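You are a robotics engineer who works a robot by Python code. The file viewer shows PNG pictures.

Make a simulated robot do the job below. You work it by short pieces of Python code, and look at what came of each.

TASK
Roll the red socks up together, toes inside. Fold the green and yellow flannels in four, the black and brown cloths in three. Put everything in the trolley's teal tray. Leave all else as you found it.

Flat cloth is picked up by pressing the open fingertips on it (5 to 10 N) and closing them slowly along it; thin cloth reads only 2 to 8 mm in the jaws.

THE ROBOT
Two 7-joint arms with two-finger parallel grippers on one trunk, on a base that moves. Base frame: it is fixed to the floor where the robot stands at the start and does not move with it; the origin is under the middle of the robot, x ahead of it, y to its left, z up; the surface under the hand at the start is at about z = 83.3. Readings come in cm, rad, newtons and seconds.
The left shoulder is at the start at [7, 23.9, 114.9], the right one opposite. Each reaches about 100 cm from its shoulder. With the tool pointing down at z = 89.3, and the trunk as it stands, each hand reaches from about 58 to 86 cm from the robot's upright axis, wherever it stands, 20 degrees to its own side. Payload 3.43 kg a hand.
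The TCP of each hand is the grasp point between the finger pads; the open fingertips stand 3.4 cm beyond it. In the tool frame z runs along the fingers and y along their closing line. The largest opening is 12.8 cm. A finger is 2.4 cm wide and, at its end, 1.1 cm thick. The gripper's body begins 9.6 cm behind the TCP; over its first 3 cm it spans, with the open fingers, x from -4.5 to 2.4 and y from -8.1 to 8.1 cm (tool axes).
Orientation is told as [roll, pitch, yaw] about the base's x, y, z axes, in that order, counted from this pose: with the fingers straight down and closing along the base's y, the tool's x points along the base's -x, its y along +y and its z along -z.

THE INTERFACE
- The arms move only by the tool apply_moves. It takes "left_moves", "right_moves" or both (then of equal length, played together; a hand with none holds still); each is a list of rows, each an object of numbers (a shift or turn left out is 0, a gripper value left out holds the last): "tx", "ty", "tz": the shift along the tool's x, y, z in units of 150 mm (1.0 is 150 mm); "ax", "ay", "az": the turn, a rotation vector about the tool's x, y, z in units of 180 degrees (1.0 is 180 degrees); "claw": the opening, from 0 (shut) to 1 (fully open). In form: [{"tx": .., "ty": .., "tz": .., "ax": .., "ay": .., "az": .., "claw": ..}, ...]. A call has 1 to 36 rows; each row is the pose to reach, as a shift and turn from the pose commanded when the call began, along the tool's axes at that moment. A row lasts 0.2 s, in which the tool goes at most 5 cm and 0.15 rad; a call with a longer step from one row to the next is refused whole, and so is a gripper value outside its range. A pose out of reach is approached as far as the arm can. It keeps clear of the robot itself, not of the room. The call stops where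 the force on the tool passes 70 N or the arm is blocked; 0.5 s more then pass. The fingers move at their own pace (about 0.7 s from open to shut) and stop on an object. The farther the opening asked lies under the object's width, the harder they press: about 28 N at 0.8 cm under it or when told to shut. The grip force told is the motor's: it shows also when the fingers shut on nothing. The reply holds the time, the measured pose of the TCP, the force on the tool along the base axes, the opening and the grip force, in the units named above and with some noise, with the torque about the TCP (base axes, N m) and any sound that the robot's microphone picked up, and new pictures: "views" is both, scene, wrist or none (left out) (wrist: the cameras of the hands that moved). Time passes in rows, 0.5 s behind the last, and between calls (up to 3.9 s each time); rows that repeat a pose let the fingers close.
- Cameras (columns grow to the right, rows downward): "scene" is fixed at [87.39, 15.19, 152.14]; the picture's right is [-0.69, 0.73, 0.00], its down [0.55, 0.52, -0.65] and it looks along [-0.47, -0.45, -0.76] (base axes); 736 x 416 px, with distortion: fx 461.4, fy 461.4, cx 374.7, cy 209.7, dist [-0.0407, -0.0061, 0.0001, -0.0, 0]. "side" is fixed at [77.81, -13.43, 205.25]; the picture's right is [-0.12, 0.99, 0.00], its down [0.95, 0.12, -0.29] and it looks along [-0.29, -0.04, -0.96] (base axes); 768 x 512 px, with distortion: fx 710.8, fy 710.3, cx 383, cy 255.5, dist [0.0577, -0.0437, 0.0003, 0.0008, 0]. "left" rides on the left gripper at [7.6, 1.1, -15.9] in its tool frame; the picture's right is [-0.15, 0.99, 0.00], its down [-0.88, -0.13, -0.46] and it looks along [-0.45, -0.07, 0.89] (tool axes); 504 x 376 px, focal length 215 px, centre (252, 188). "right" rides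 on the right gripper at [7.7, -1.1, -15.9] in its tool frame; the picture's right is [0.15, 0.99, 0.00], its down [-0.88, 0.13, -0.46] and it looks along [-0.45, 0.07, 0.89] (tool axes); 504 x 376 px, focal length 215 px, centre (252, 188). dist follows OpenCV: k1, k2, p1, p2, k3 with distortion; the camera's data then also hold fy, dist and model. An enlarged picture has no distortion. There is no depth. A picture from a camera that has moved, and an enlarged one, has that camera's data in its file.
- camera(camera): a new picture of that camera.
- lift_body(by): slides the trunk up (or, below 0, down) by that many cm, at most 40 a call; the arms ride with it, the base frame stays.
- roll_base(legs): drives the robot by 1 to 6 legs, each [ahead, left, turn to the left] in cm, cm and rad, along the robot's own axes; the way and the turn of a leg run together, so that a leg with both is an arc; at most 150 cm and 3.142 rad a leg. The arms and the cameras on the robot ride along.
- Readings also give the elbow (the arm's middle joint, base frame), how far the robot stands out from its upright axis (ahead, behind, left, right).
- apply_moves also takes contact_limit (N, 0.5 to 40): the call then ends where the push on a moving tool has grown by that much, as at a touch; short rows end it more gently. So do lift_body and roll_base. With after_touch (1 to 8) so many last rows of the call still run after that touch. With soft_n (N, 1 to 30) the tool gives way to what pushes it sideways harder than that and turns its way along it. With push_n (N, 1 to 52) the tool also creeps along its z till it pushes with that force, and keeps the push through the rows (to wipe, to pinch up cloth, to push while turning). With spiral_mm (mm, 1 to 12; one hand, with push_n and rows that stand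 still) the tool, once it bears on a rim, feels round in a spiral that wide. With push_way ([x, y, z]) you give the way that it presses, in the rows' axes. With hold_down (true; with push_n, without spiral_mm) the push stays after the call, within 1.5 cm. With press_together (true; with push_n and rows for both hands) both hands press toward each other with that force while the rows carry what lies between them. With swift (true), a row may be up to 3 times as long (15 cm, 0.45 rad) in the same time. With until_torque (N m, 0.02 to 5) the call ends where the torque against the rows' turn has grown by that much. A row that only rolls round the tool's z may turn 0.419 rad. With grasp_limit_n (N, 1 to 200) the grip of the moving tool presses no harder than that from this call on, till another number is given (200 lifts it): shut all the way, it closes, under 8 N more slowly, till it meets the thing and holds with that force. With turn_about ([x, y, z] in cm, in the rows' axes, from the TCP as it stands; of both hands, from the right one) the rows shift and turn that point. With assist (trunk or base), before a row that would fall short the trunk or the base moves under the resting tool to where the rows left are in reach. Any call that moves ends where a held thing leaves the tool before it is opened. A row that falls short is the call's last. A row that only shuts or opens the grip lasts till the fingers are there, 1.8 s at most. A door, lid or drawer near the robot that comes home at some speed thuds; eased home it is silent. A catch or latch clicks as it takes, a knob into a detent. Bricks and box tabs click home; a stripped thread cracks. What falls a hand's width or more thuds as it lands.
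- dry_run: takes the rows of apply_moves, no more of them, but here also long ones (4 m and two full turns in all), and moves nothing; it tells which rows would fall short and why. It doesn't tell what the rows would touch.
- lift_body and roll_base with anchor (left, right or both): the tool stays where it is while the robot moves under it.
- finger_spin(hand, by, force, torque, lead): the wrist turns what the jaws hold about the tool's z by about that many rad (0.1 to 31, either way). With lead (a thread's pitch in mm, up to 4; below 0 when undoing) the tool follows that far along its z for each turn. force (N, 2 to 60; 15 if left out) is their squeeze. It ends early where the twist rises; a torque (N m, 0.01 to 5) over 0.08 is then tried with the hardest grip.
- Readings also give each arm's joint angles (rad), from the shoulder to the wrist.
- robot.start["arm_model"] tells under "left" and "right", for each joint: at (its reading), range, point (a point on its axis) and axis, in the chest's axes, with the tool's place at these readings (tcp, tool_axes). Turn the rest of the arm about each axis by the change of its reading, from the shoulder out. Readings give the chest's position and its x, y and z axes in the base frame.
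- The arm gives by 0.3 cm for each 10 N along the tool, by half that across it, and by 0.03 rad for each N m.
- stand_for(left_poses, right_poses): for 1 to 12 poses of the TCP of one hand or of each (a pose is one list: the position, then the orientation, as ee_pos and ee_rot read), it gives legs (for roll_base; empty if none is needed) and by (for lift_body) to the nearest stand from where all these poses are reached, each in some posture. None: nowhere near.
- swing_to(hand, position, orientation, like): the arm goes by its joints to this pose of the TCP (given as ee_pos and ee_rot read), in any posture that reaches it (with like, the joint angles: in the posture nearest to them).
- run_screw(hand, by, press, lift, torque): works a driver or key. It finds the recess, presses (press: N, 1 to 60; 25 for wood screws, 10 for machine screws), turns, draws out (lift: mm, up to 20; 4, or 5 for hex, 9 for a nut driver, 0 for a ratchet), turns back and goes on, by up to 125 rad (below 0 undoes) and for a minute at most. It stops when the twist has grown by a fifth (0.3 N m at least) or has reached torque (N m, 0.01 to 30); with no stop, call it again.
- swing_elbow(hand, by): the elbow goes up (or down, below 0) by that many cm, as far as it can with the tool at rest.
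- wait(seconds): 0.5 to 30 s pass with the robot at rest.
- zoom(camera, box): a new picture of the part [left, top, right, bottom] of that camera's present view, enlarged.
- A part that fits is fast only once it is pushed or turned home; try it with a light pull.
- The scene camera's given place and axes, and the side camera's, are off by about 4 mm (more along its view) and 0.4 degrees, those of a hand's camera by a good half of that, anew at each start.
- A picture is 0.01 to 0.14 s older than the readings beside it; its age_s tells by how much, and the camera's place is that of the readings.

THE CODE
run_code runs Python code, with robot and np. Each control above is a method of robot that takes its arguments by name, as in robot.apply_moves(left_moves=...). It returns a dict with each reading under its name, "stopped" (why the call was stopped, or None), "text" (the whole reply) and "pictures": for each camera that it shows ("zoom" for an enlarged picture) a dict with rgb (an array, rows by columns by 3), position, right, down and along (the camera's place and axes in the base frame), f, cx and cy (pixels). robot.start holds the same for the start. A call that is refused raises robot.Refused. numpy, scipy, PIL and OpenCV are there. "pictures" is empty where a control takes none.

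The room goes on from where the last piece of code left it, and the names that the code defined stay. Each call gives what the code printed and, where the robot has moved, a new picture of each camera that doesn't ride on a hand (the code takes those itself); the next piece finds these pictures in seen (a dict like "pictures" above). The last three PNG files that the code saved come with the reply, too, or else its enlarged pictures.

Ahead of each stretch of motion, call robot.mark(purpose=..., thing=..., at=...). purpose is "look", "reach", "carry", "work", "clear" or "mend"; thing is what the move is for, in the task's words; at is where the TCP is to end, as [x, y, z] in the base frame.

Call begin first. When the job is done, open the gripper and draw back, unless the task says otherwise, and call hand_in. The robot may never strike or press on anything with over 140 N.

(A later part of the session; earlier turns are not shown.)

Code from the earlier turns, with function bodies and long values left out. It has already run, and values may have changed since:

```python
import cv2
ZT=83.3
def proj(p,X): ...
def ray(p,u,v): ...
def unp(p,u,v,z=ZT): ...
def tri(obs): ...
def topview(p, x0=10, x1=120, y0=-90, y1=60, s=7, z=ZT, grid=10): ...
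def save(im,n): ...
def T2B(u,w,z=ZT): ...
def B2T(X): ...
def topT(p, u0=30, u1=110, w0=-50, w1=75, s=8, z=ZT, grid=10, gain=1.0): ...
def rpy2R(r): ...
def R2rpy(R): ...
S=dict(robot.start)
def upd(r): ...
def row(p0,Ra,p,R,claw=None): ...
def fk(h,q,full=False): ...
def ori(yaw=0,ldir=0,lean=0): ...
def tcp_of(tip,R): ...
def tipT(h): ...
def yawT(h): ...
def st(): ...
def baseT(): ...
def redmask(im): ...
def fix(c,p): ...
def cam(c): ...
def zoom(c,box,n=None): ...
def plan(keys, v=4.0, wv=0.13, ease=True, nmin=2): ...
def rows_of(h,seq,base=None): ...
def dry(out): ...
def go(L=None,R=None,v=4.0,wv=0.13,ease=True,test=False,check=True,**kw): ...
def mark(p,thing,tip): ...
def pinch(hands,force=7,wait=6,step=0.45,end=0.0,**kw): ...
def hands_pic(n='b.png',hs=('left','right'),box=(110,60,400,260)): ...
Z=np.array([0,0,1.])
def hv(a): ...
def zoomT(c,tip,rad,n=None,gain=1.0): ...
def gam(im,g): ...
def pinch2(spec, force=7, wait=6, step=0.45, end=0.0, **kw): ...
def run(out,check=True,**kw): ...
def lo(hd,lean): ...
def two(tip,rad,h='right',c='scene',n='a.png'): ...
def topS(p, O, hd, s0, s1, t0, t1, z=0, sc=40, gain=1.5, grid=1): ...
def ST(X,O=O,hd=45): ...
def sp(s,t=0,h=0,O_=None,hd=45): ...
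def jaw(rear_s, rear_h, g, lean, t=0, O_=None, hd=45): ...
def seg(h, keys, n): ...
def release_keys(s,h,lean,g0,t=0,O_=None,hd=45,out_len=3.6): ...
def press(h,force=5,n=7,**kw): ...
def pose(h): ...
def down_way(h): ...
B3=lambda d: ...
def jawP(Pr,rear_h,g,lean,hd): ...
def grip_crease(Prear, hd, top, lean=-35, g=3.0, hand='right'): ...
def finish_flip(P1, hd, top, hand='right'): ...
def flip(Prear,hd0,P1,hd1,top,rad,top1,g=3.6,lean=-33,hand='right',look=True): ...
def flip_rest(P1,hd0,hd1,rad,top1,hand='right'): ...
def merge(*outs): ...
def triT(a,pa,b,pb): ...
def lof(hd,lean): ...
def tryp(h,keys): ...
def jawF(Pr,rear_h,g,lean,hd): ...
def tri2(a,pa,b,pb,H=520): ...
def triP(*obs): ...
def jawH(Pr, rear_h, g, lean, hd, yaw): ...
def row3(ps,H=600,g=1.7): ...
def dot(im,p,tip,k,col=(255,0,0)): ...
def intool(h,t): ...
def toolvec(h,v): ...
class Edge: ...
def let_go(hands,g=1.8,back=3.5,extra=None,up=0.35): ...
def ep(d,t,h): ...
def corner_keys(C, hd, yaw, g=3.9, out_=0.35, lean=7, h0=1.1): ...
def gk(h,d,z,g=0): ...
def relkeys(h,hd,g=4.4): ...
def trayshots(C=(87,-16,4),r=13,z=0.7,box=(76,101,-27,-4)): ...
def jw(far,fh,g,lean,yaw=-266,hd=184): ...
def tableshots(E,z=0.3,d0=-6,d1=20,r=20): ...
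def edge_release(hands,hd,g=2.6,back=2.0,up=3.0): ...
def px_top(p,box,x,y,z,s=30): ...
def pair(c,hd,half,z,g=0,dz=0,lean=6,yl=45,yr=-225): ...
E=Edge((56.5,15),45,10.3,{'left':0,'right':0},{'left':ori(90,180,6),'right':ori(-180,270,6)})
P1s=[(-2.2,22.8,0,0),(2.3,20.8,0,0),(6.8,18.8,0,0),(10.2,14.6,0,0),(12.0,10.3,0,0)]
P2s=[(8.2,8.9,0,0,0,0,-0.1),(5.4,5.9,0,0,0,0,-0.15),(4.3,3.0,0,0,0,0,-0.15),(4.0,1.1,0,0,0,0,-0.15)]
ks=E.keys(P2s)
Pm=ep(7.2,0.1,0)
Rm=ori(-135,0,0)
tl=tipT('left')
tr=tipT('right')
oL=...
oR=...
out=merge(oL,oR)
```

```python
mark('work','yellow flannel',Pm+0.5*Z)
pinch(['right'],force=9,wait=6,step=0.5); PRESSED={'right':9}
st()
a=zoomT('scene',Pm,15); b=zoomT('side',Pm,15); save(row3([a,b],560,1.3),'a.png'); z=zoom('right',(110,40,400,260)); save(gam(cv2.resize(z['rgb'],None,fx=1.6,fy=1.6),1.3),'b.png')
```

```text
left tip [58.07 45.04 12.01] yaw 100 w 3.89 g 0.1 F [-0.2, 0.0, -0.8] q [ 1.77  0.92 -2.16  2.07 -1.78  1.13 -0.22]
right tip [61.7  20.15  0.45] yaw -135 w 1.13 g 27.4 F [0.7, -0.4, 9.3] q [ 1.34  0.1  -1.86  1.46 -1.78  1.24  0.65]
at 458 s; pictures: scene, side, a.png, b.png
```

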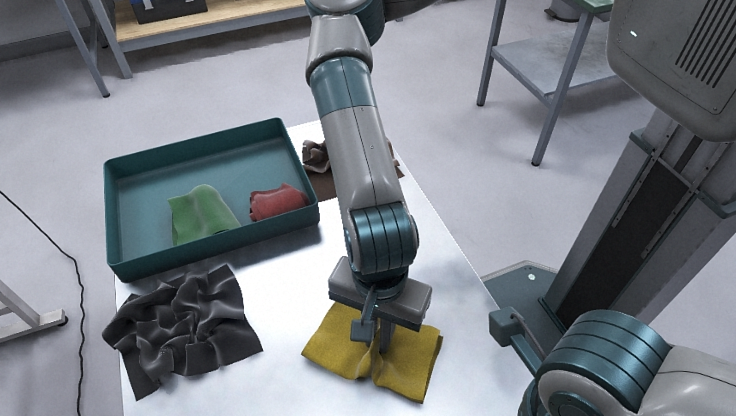

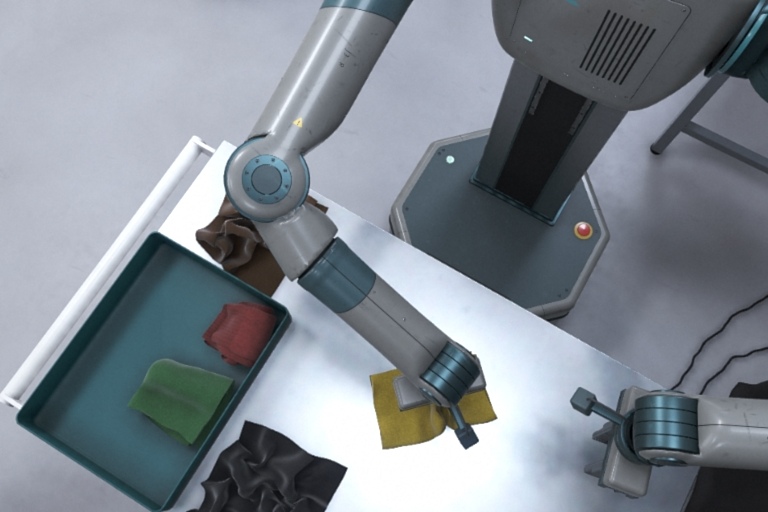

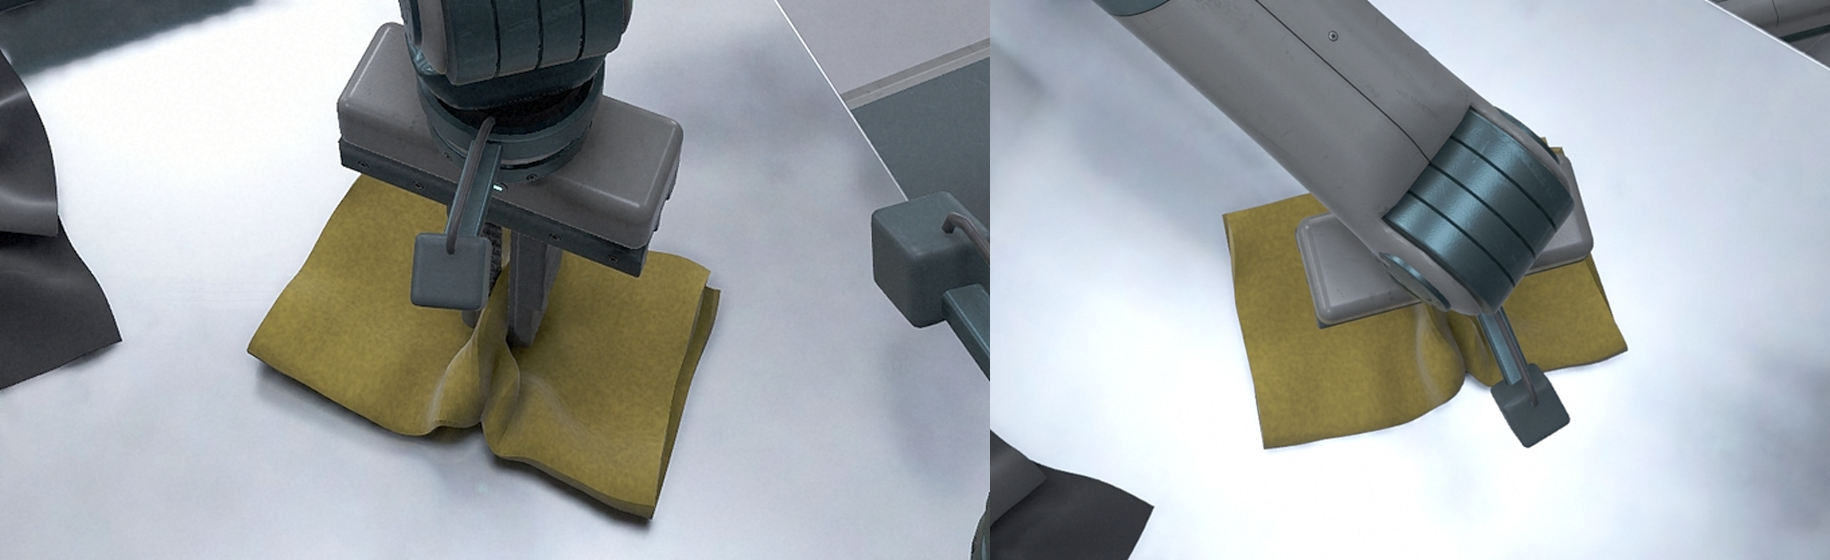

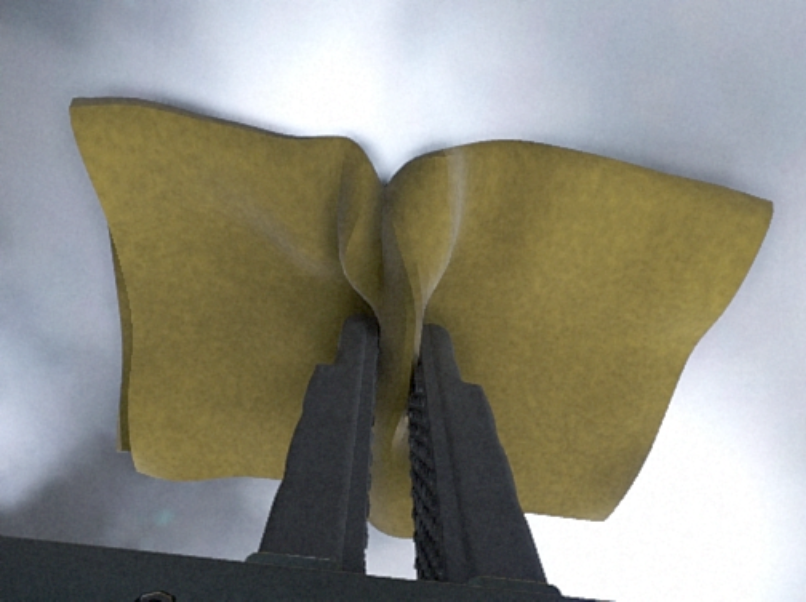

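```python
K=[(Pm+np.array([0.3,-0.4,7.]),Rm,0),(np.array([64,17,14.]),ori(-128,180,2),0),(np.array([76,1,18.5]),ori(-108,180,12),0),(np.array([93,-15.0,17.5]),ori(-90,180,27),0)]
out=plan({'right':K},v=[2.0,2.8,3.2,3.0],wv=0.11); print(len(out['right']),dry(out))
mark('carry','yellow flannel',K[-1][0])
run(out); PRESSED={}; st()
a,b,c=trayshots((94,-15,13),11,9,(82,107,-29,-4))
```

```text
22 every row is in reach
left tip [58.08 45.   11.99] yaw 100 w 3.89 g 0.1 F [0.1, 0.1, -0.1] q [ 1.76  0.92 -2.16  2.07 -1.79  1.12 -0.22]
right tip [ 93.14 -15.04  17.26] yaw -90 w 1.05 g 26.4 F [0.2, -0.5, -0.3] q [ 1.52  0.53 -1.75  1.06 -1.78  0.99 -0.94]
at 464 s; pictures: scene, side, a.png, b.png
```

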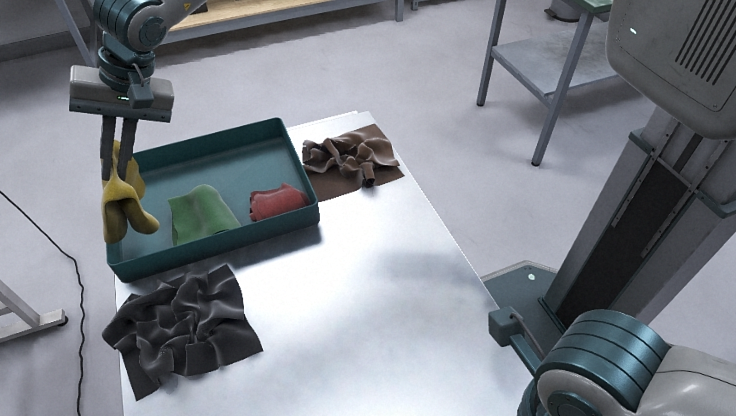

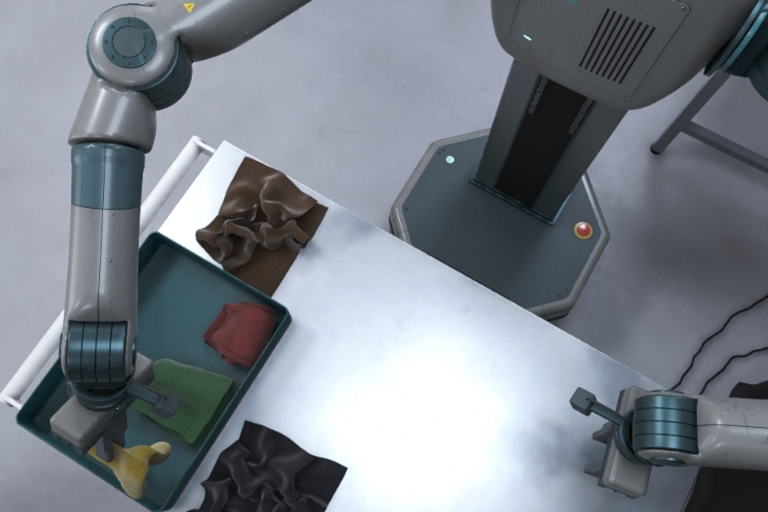

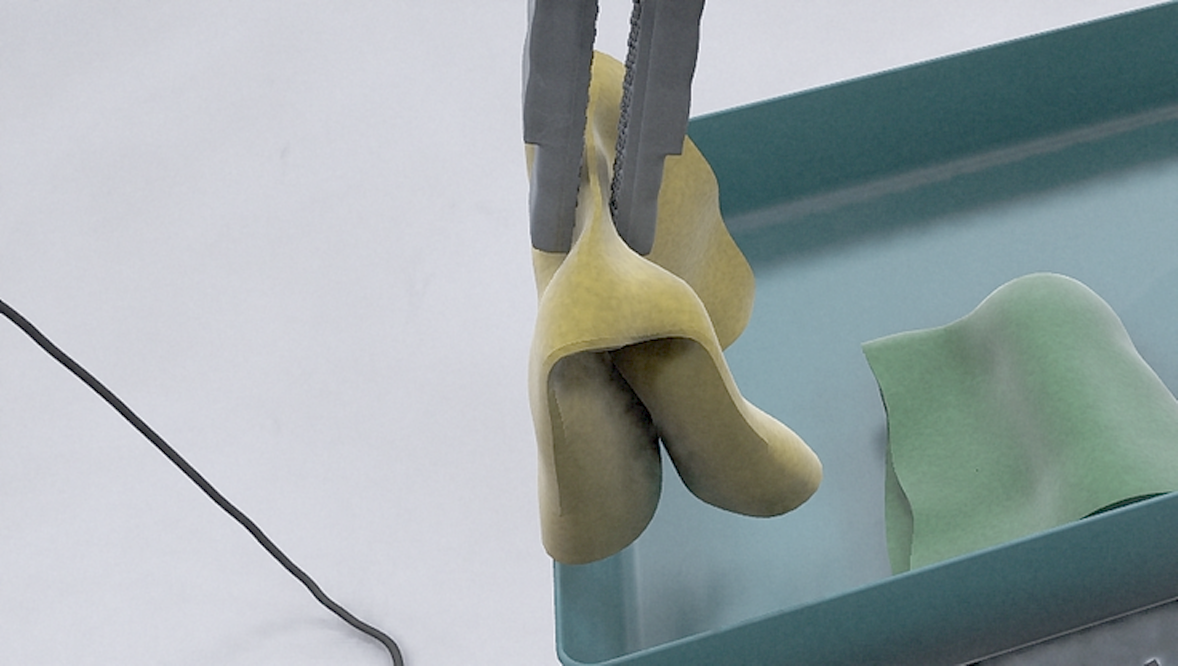

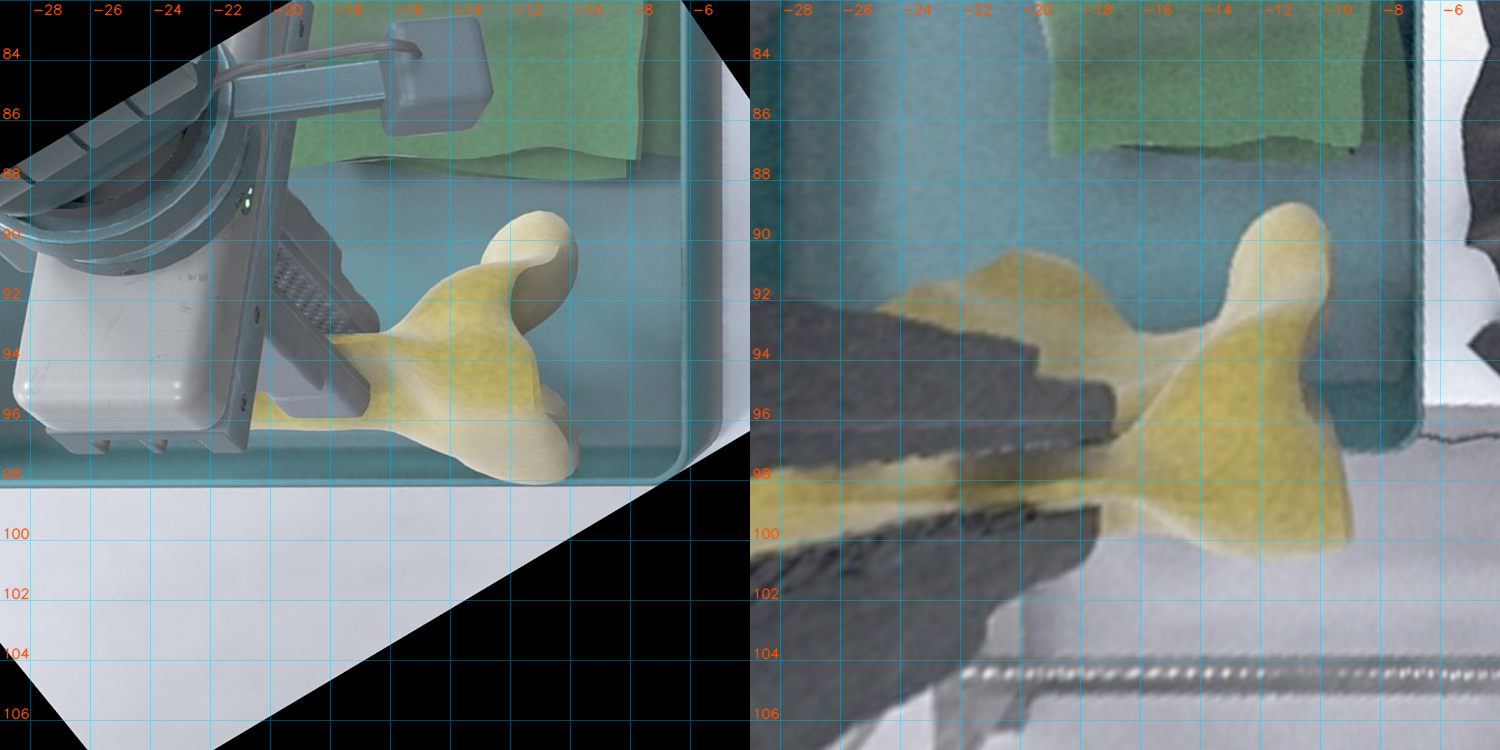

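```python
w_=-15.2
P=[(100,17.3,38),(104.3,15.0,46),(104.0,10.8,48),(99.5,8.6,47),(95.5,7.2,46)]
K=[(np.array([u_,w_,h_]),ori(-90,180,l_),0) for u_,h_,l_ in P]
out=plan({'right':K},v=[2.2,1.8,1.6,1.5,1.5]); print(len(out['right']),dry(out))
mark('carry','yellow flannel',np.array([88.5,w_,3.5]))
run(out); st()
a,b,c=trayshots((97,-15,5),11,5,(82,107,-29,-4))
```

```text
17 every row is in reach
left tip [58.08 45.   11.98] yaw 100 w 3.89 g 0.2 F [0.0, 0.7, -0.4] q [ 1.77  0.92 -2.16  2.07 -1.78  1.12 -0.22]
right tip [ 95.62 -15.22   7.19] yaw -90 w 1.05 g 27.0 F [0.7, -1.4, -0.1] q [ 1.31  0.56 -1.77  1.13 -2.44  0.61 -0.41]
at 468 s; pictures: scene, side, a.png, b.png
```

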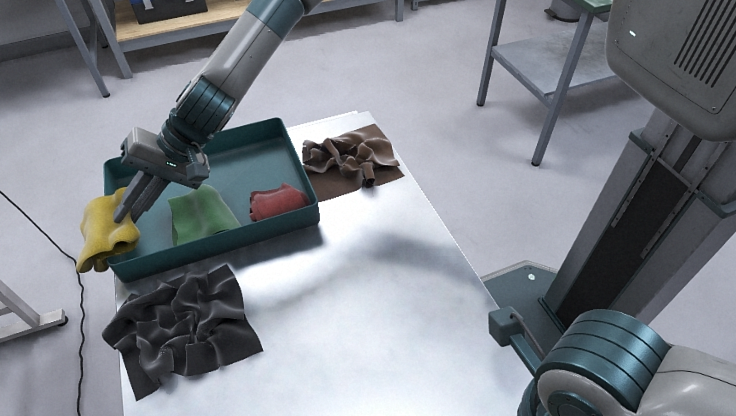

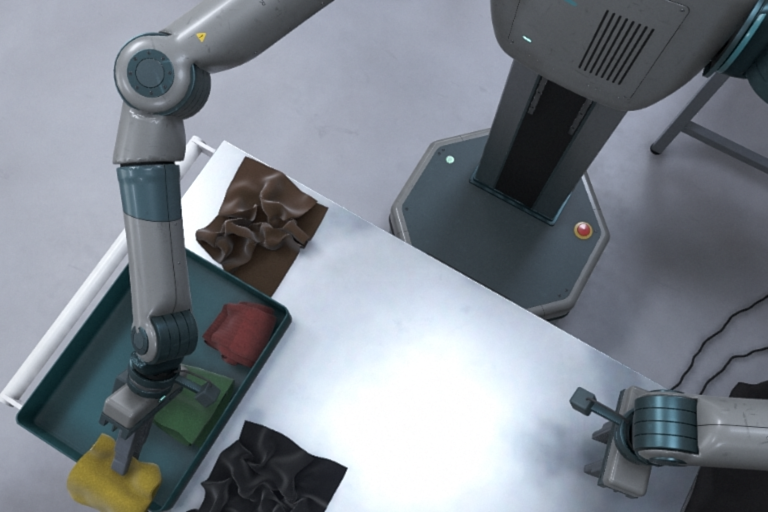

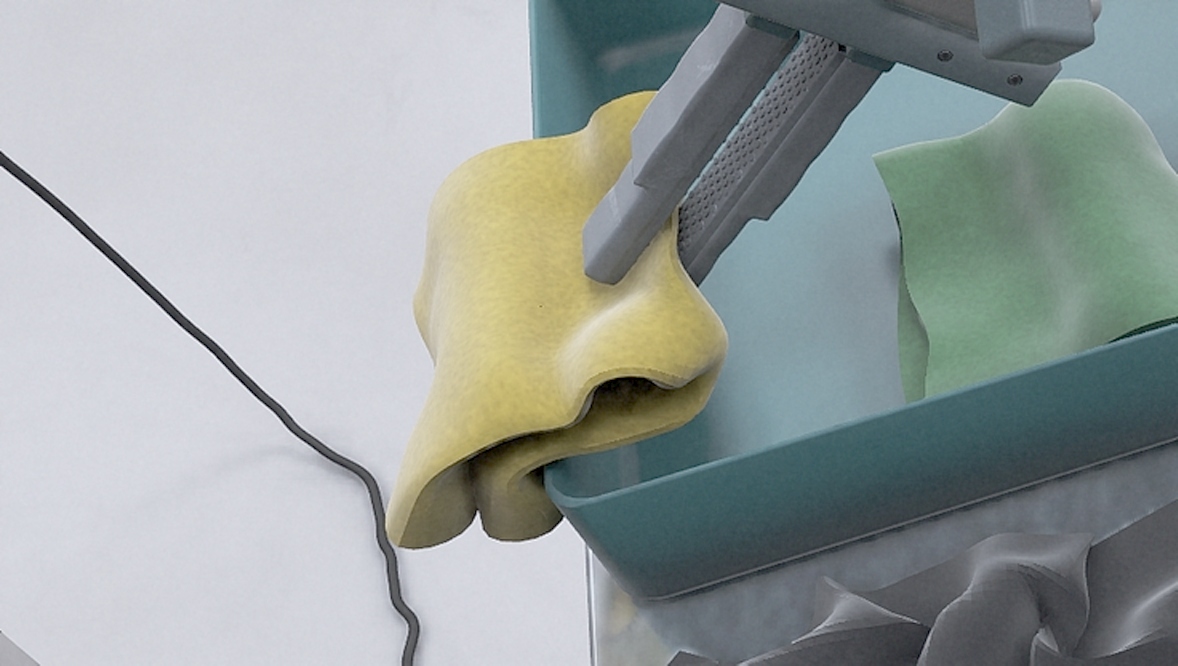

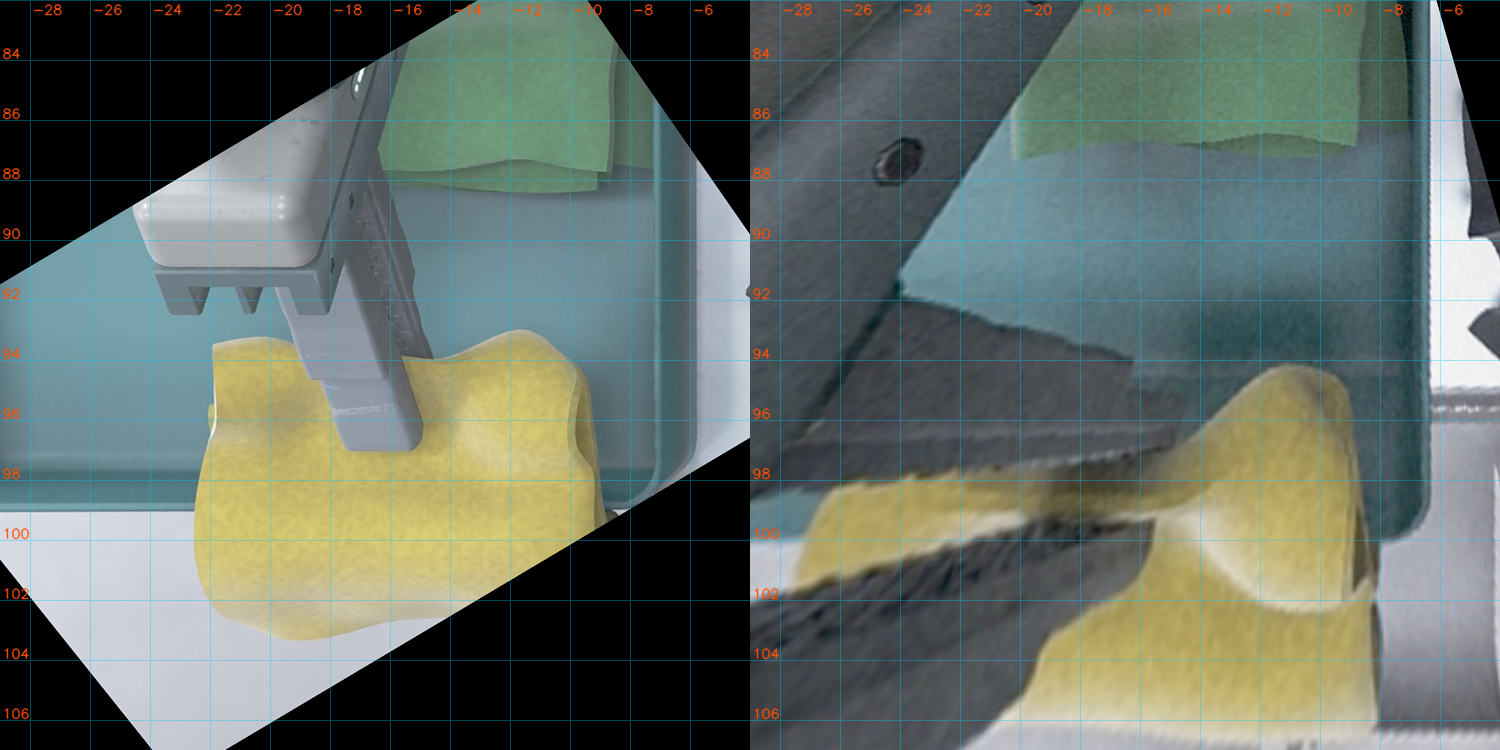

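```python
P=[(92,6.3,46),(89.3,5.2,46),(88.1,4.0,46)]
K=[(np.array([u_,w_,h_]),ori(-90,180,l_),0) for u_,h_,l_ in P]
go(R=K,v=1.2); st()
a,b,c=trayshots((92,-15,3),11,2.5,(78,103,-27,-4))
```

```text
left tip [58.08 44.99 11.99] yaw 100 w 3.89 g 0.0 F [0.2, 0.3, -0.6] q [ 1.76  0.92 -2.16  2.07 -1.78  1.12 -0.22]
right tip [ 88.11 -15.23   4.09] yaw -90 w 1.03 g 26.8 F [0.8, -1.8, -0.3] q [ 1.23  0.69 -1.75  1.41 -2.67  0.73 -0.21]
at 471 s; pictures: scene, side, a.png, b.png
```

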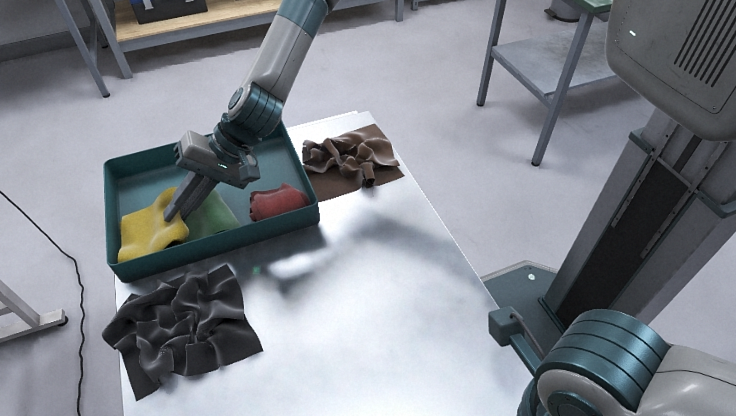

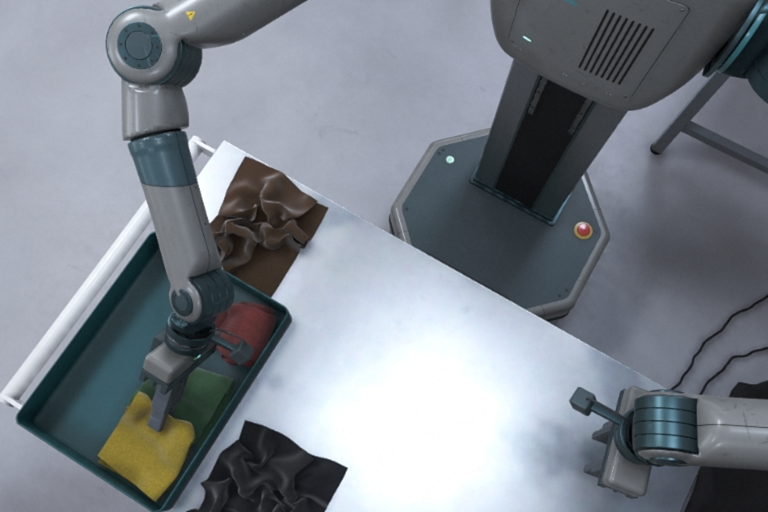

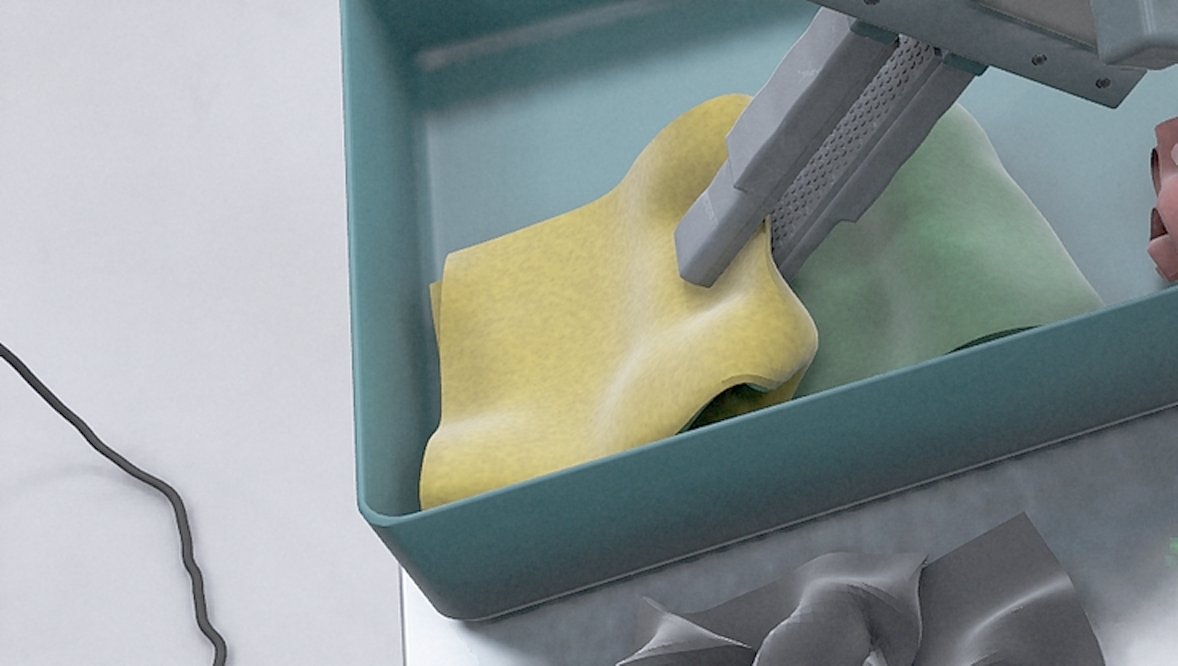

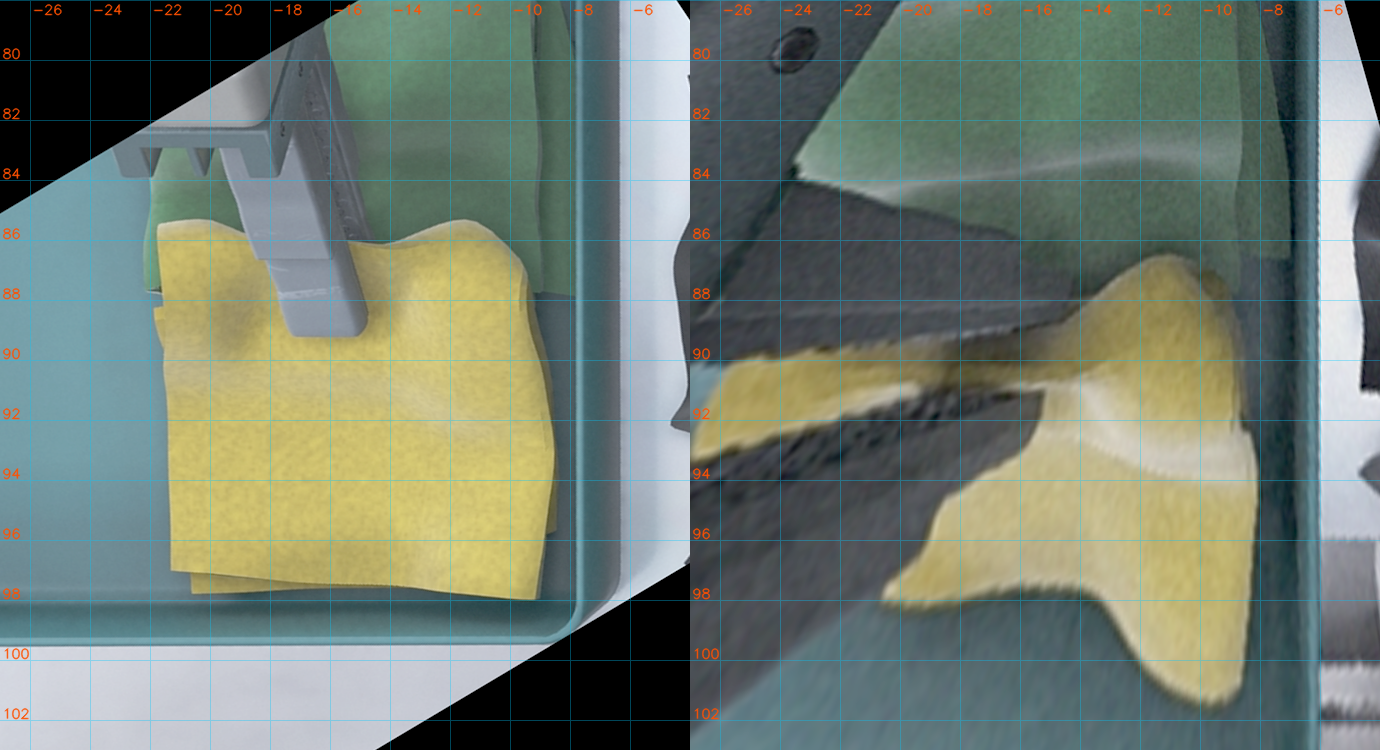

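```python
t=tipT('right'); R_=pose('right')[1]
far=np.array([88.45,-15.23,0])
keys=[(t,R_,1.0),jw(far,5.2,2.3,42,-90,180),jw(far+0.6*hv(180),6.0,3.5,38,-90,180),jw(far+2.0*hv(180),7.0,3.8,36,-90,180),jw(far+3.0*hv(180),9.5,3.8,33,-90,180),jw(far+5*hv(180),13,3.8,27,-90,180)]
mark('clear','yellow flannel',keys[-1][0])
run({'right':seg('right',keys,[2,2,2,2,2])}); st()
a,b,c=trayshots((90,-15,3),12,2.5,(76,101,-27,-4))
```

```text
left tip [58.09 44.99 11.99] yaw 100 w 3.89 g 0.1 F [0.1, 0.3, -0.3] q [ 1.77  0.92 -2.16  2.07 -1.78  1.13 -0.22]
right tip [ 81.66 -15.19  12.08] yaw -90 w 3.83 g 0.0 F [0.3, -1.3, -0.3] q [ 1.5   0.75 -1.83  1.57 -2.04  0.98 -0.55]
at 474 s; pictures: scene, side, a.png, b.png
```

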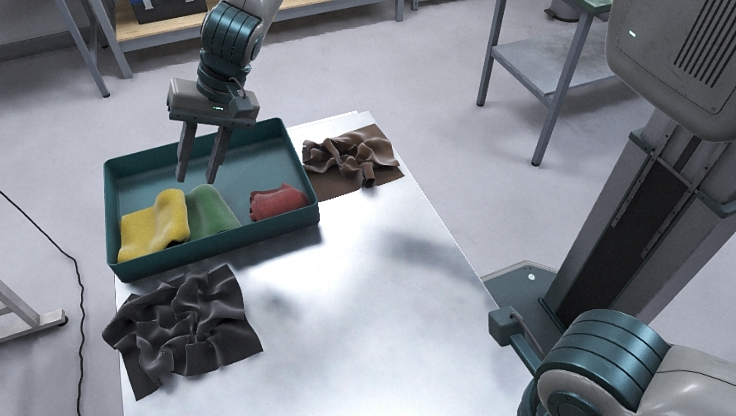

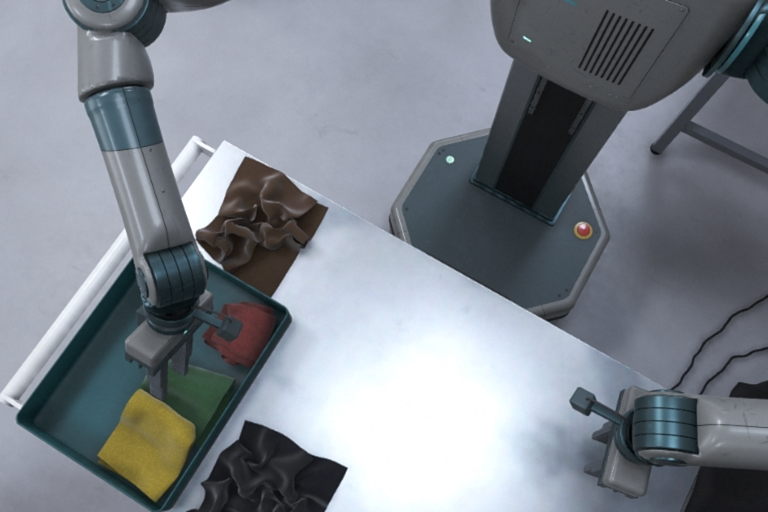

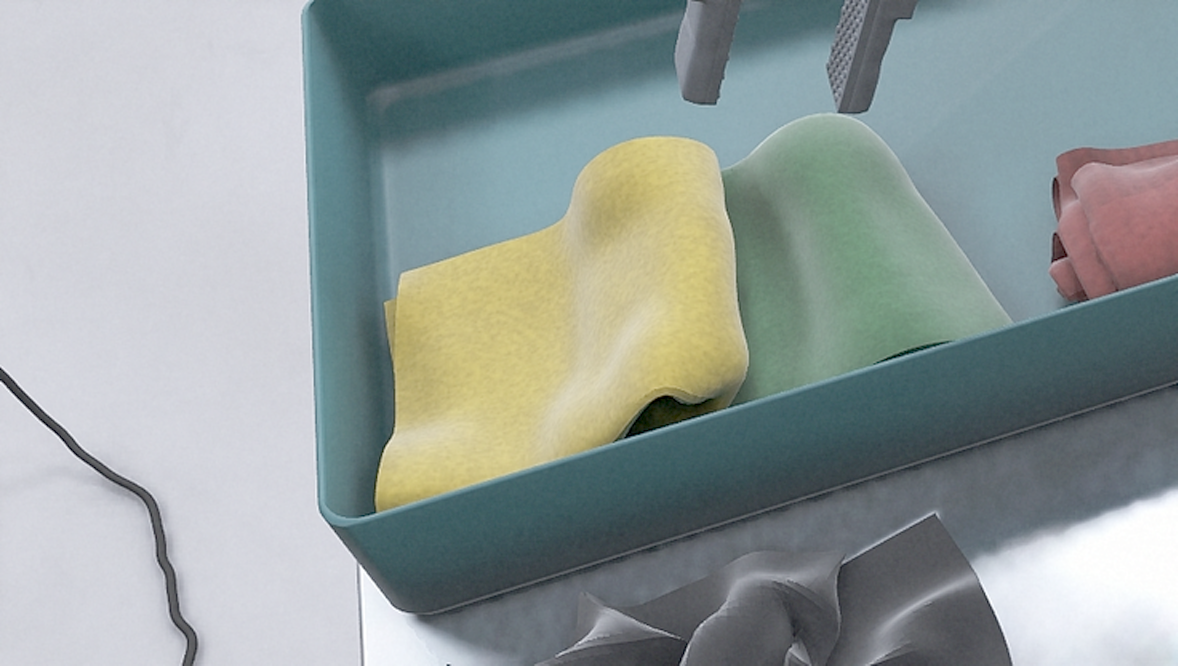

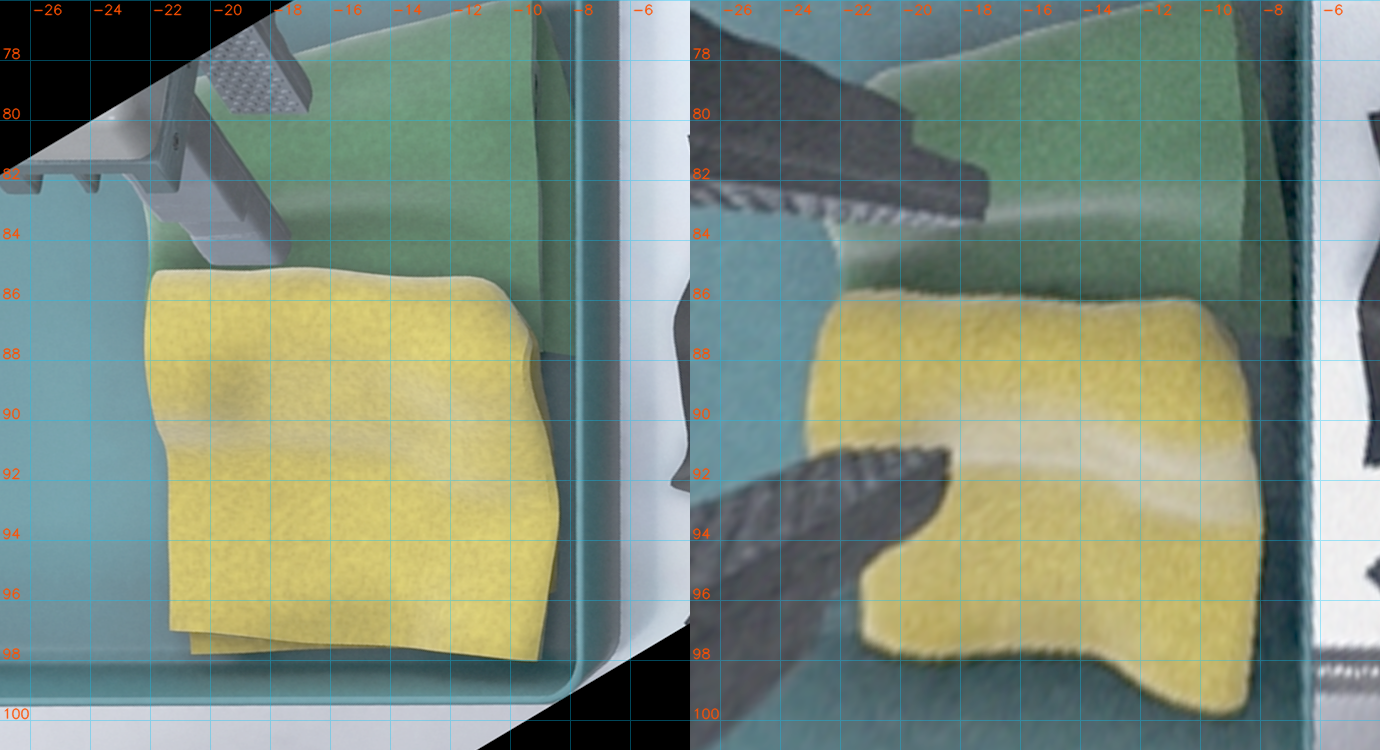

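```python
q=cam('scene'); p=cam('side')
for nm,(x,y) in dict(leg1=(483,104),leg2=(535,164),bench1=(107,96),bench2=(130,77),bench3=(400,20),basecorner=(522,262)).items():
    print(nm,B2T(unp(q,x,y,0)))
print(baseT(), {k:S[k] for k in S if 'stands' in k or 'trunk' in k})
a=zoomT('scene',np.array([45,-40,0.]),10); b=zoomT('side',np.array([45,-40,0.]),10)
save(row3([a,b],560,1.0),'a.png'); save(gam(cv2.resize(q['rgb'],None,fx=2,fy=2,interpolation=cv2.INTER_CUBIC),1.1),'b.png')
```

```text
leg1 [ -61.72 -120.06    0.  ]
leg2 [-59.5  -69.39   0.  ]
bench1 [ 129.48 -210.41    0.  ]
bench2 [ 116.03 -225.25    0.  ]
bench3 [ -60.26 -224.41    0.  ]
basecorner [-20.69 -24.27   0.  ]
(np.float64(4.59347179164011), np.float64(13.799602055835038), np.float64(0.14512021770697167)) {'trunk travel left (down, up)': [-81.3, 12.7], 'stands out': [80.0, 30.0, 65.0, 59.0]}
at 474 s; pictures: a.png, b.png
```

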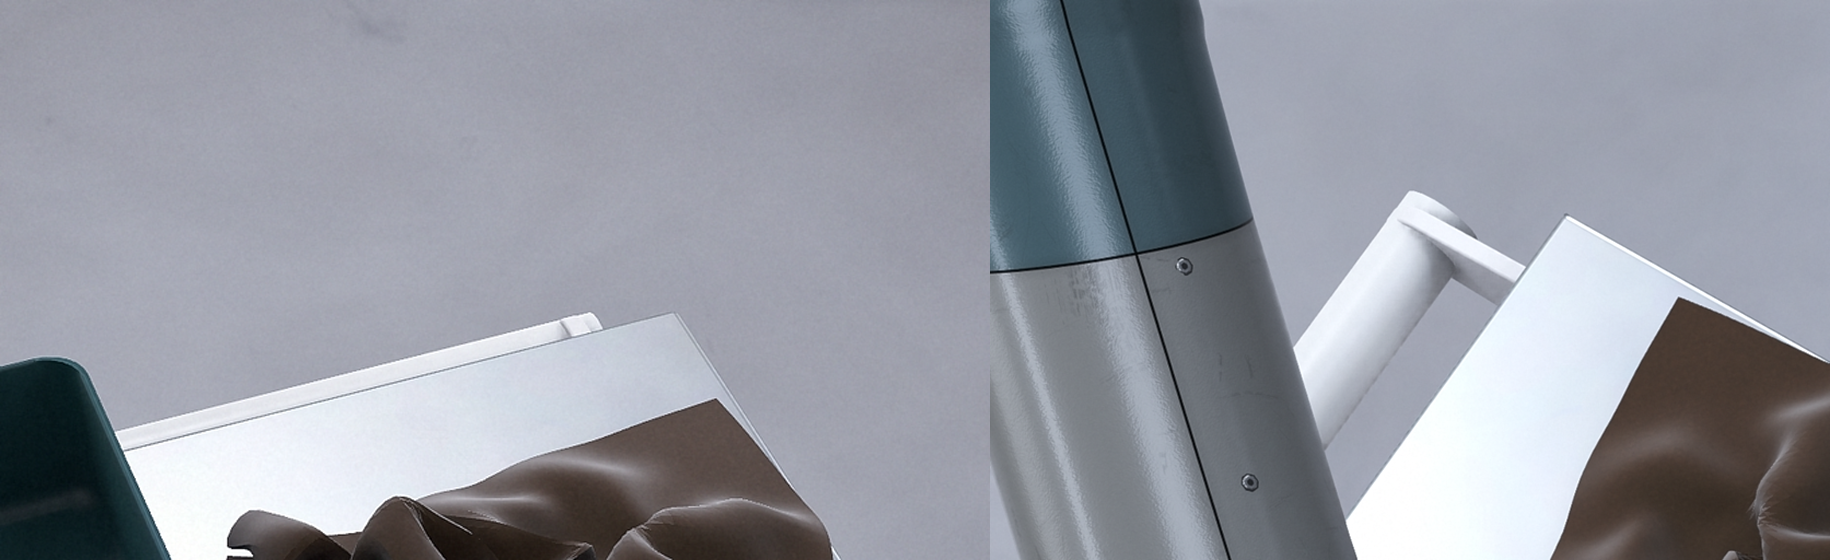

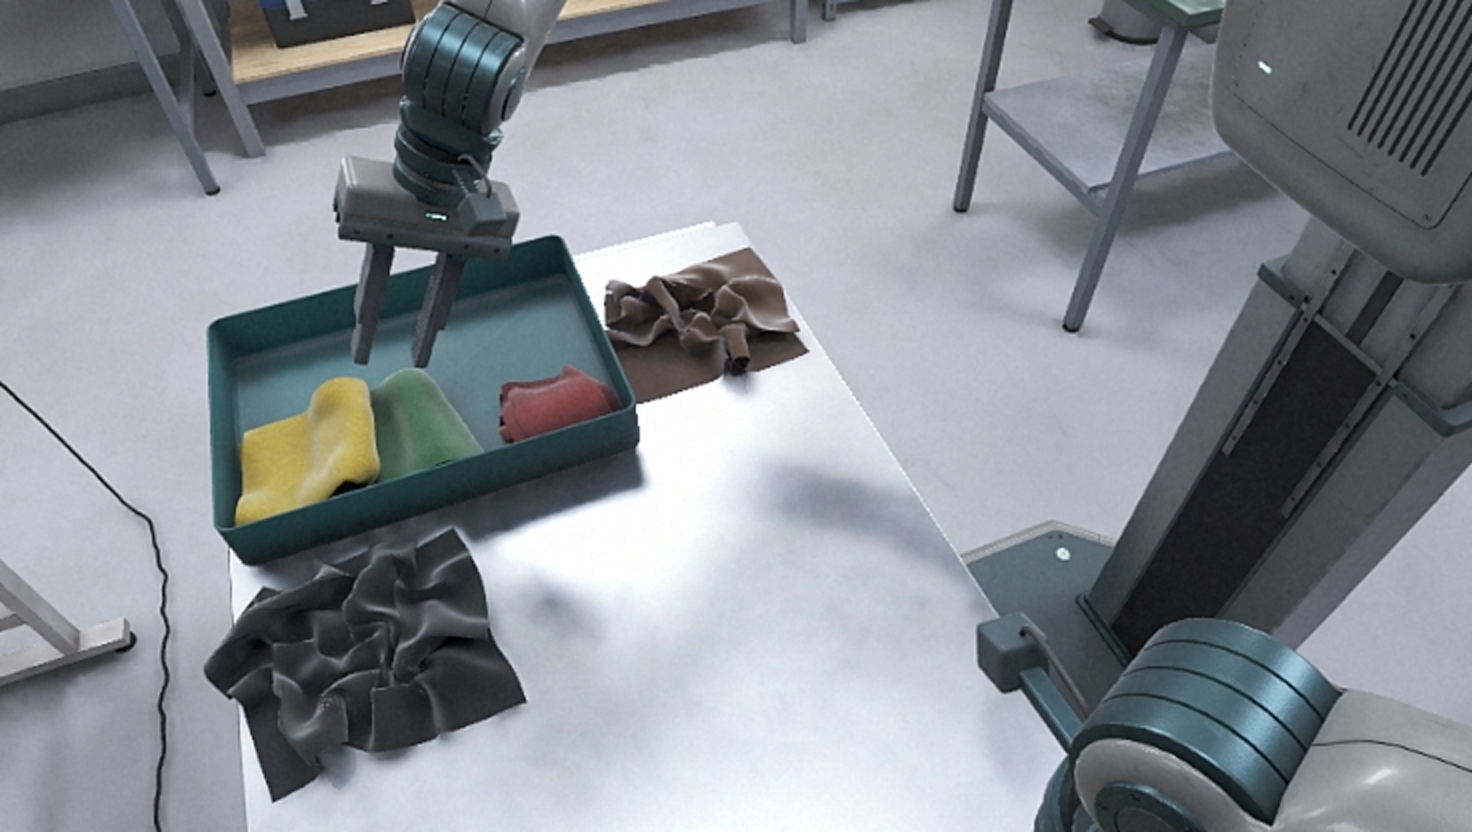

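```python
A=np.array([78.35,14.25,0]); kL=corner_keys(A,-43,227,g=3.3,out_=0.25,lean=3,h0=0.8)
oL=plan({'left':[(np.array([67,32,11.]),ori(160,170,4),3.6),(kL[0][0]+1*Z+np.array([-1.5,1.5,0]),ori(220,140,3),3.3),(kL[0][0]-1.8*Z,kL[0][1],3.3)]},v=3.3,wv=0.14)
oR=plan({'right':[(np.array([73,-13,13.]),ori(-55,215,8),3.3)]},v=1.5)
out=merge(oL,oR); print(len(out['left']),dry(out))
mark('reach','black cloth',kL[1][0])
run(out); st()
pl=zoomT('left',A,7); save(np.hstack([gam(cv2.resize(pl['rgb'],None,fx=600/376,fy=600/376),1.6),topT(pl,72,87,6,22,s=40,z=ZT+0.1,grid=1,gain=1.6)]),'a.png')
```

```text
18 every row is in reach
left tip [79.41 13.36  2.06] yaw -133 w 3.29 g 0.1 F [-0.4, 0.3, 0.3] q [ 1.39  0.   -1.91  0.8  -1.47  1.15  1.63]
right tip [ 73.   -13.06  12.97] yaw -55 w 3.24 g 0.1 F [0.3, -0.2, -0.1] q [ 1.57  0.76 -1.84  1.59 -1.62  1.16 -1.33]
at 479 s; pictures: scene, side, a.png
```

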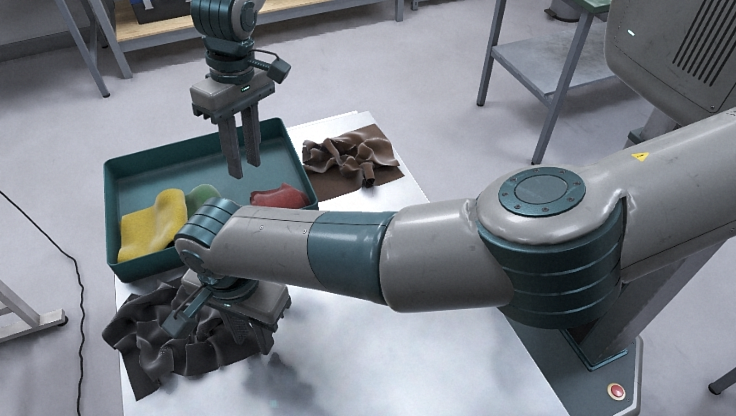

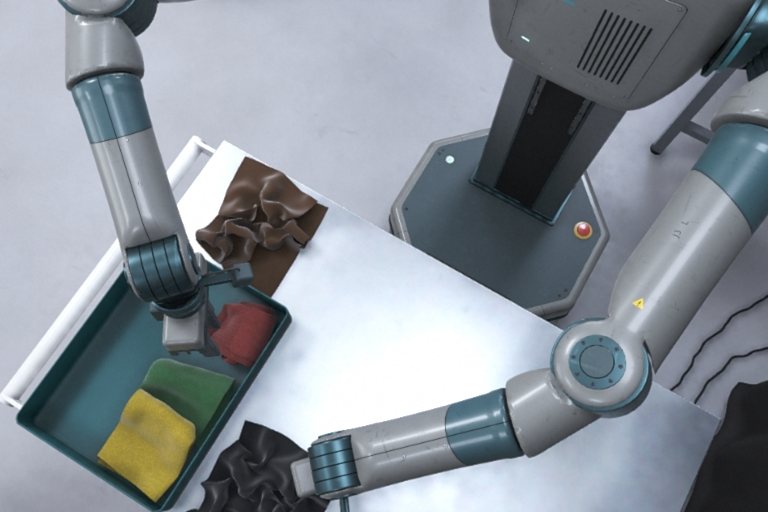

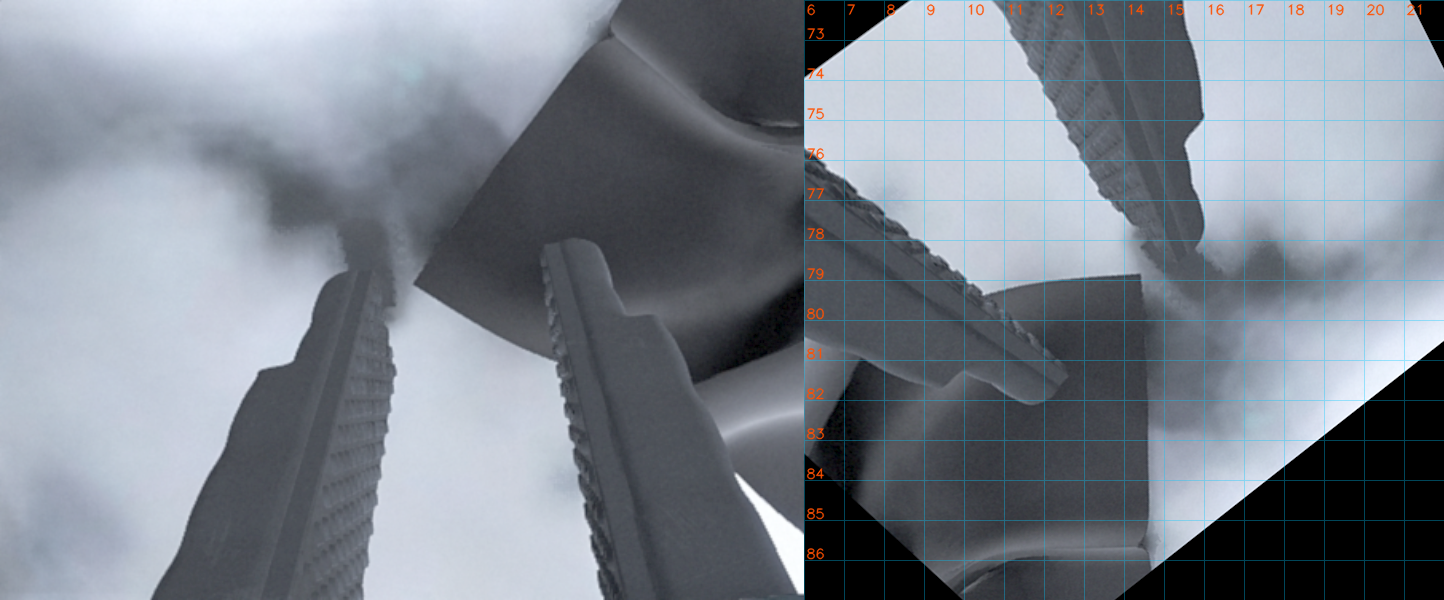

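```python
A=np.array([78.75,14.3,0]); kL=corner_keys(A,-43,227,g=3.3,out_=0.25,lean=3,h0=0.7)
go(L=[kL[1]],v=1.2)
pinch2({'left':1.55*hv(-43)},force=7,wait=4,step=0.4); PRESSED={'left':7}
st(); z=zoom('left',(160,80,350,220)); save(gam(cv2.resize(z['rgb'],None,fx=1.6,fy=1.6),1.8),'a.png')
```

```text
left tip [81.01 12.15 -0.11] yaw -133 w 0.16 g 21.4 F [-0.4, 2.0, 6.3] q [ 1.32 -0.11 -1.88  0.53 -1.45  1.16  1.48]
right tip [ 72.98 -13.07  12.97] yaw -55 w 3.24 g 0.0 F [0.4, -0.4, -0.2] q [ 1.57  0.76 -1.84  1.59 -1.62  1.16 -1.33]
at 483 s; pictures: scene, side, a.png
```

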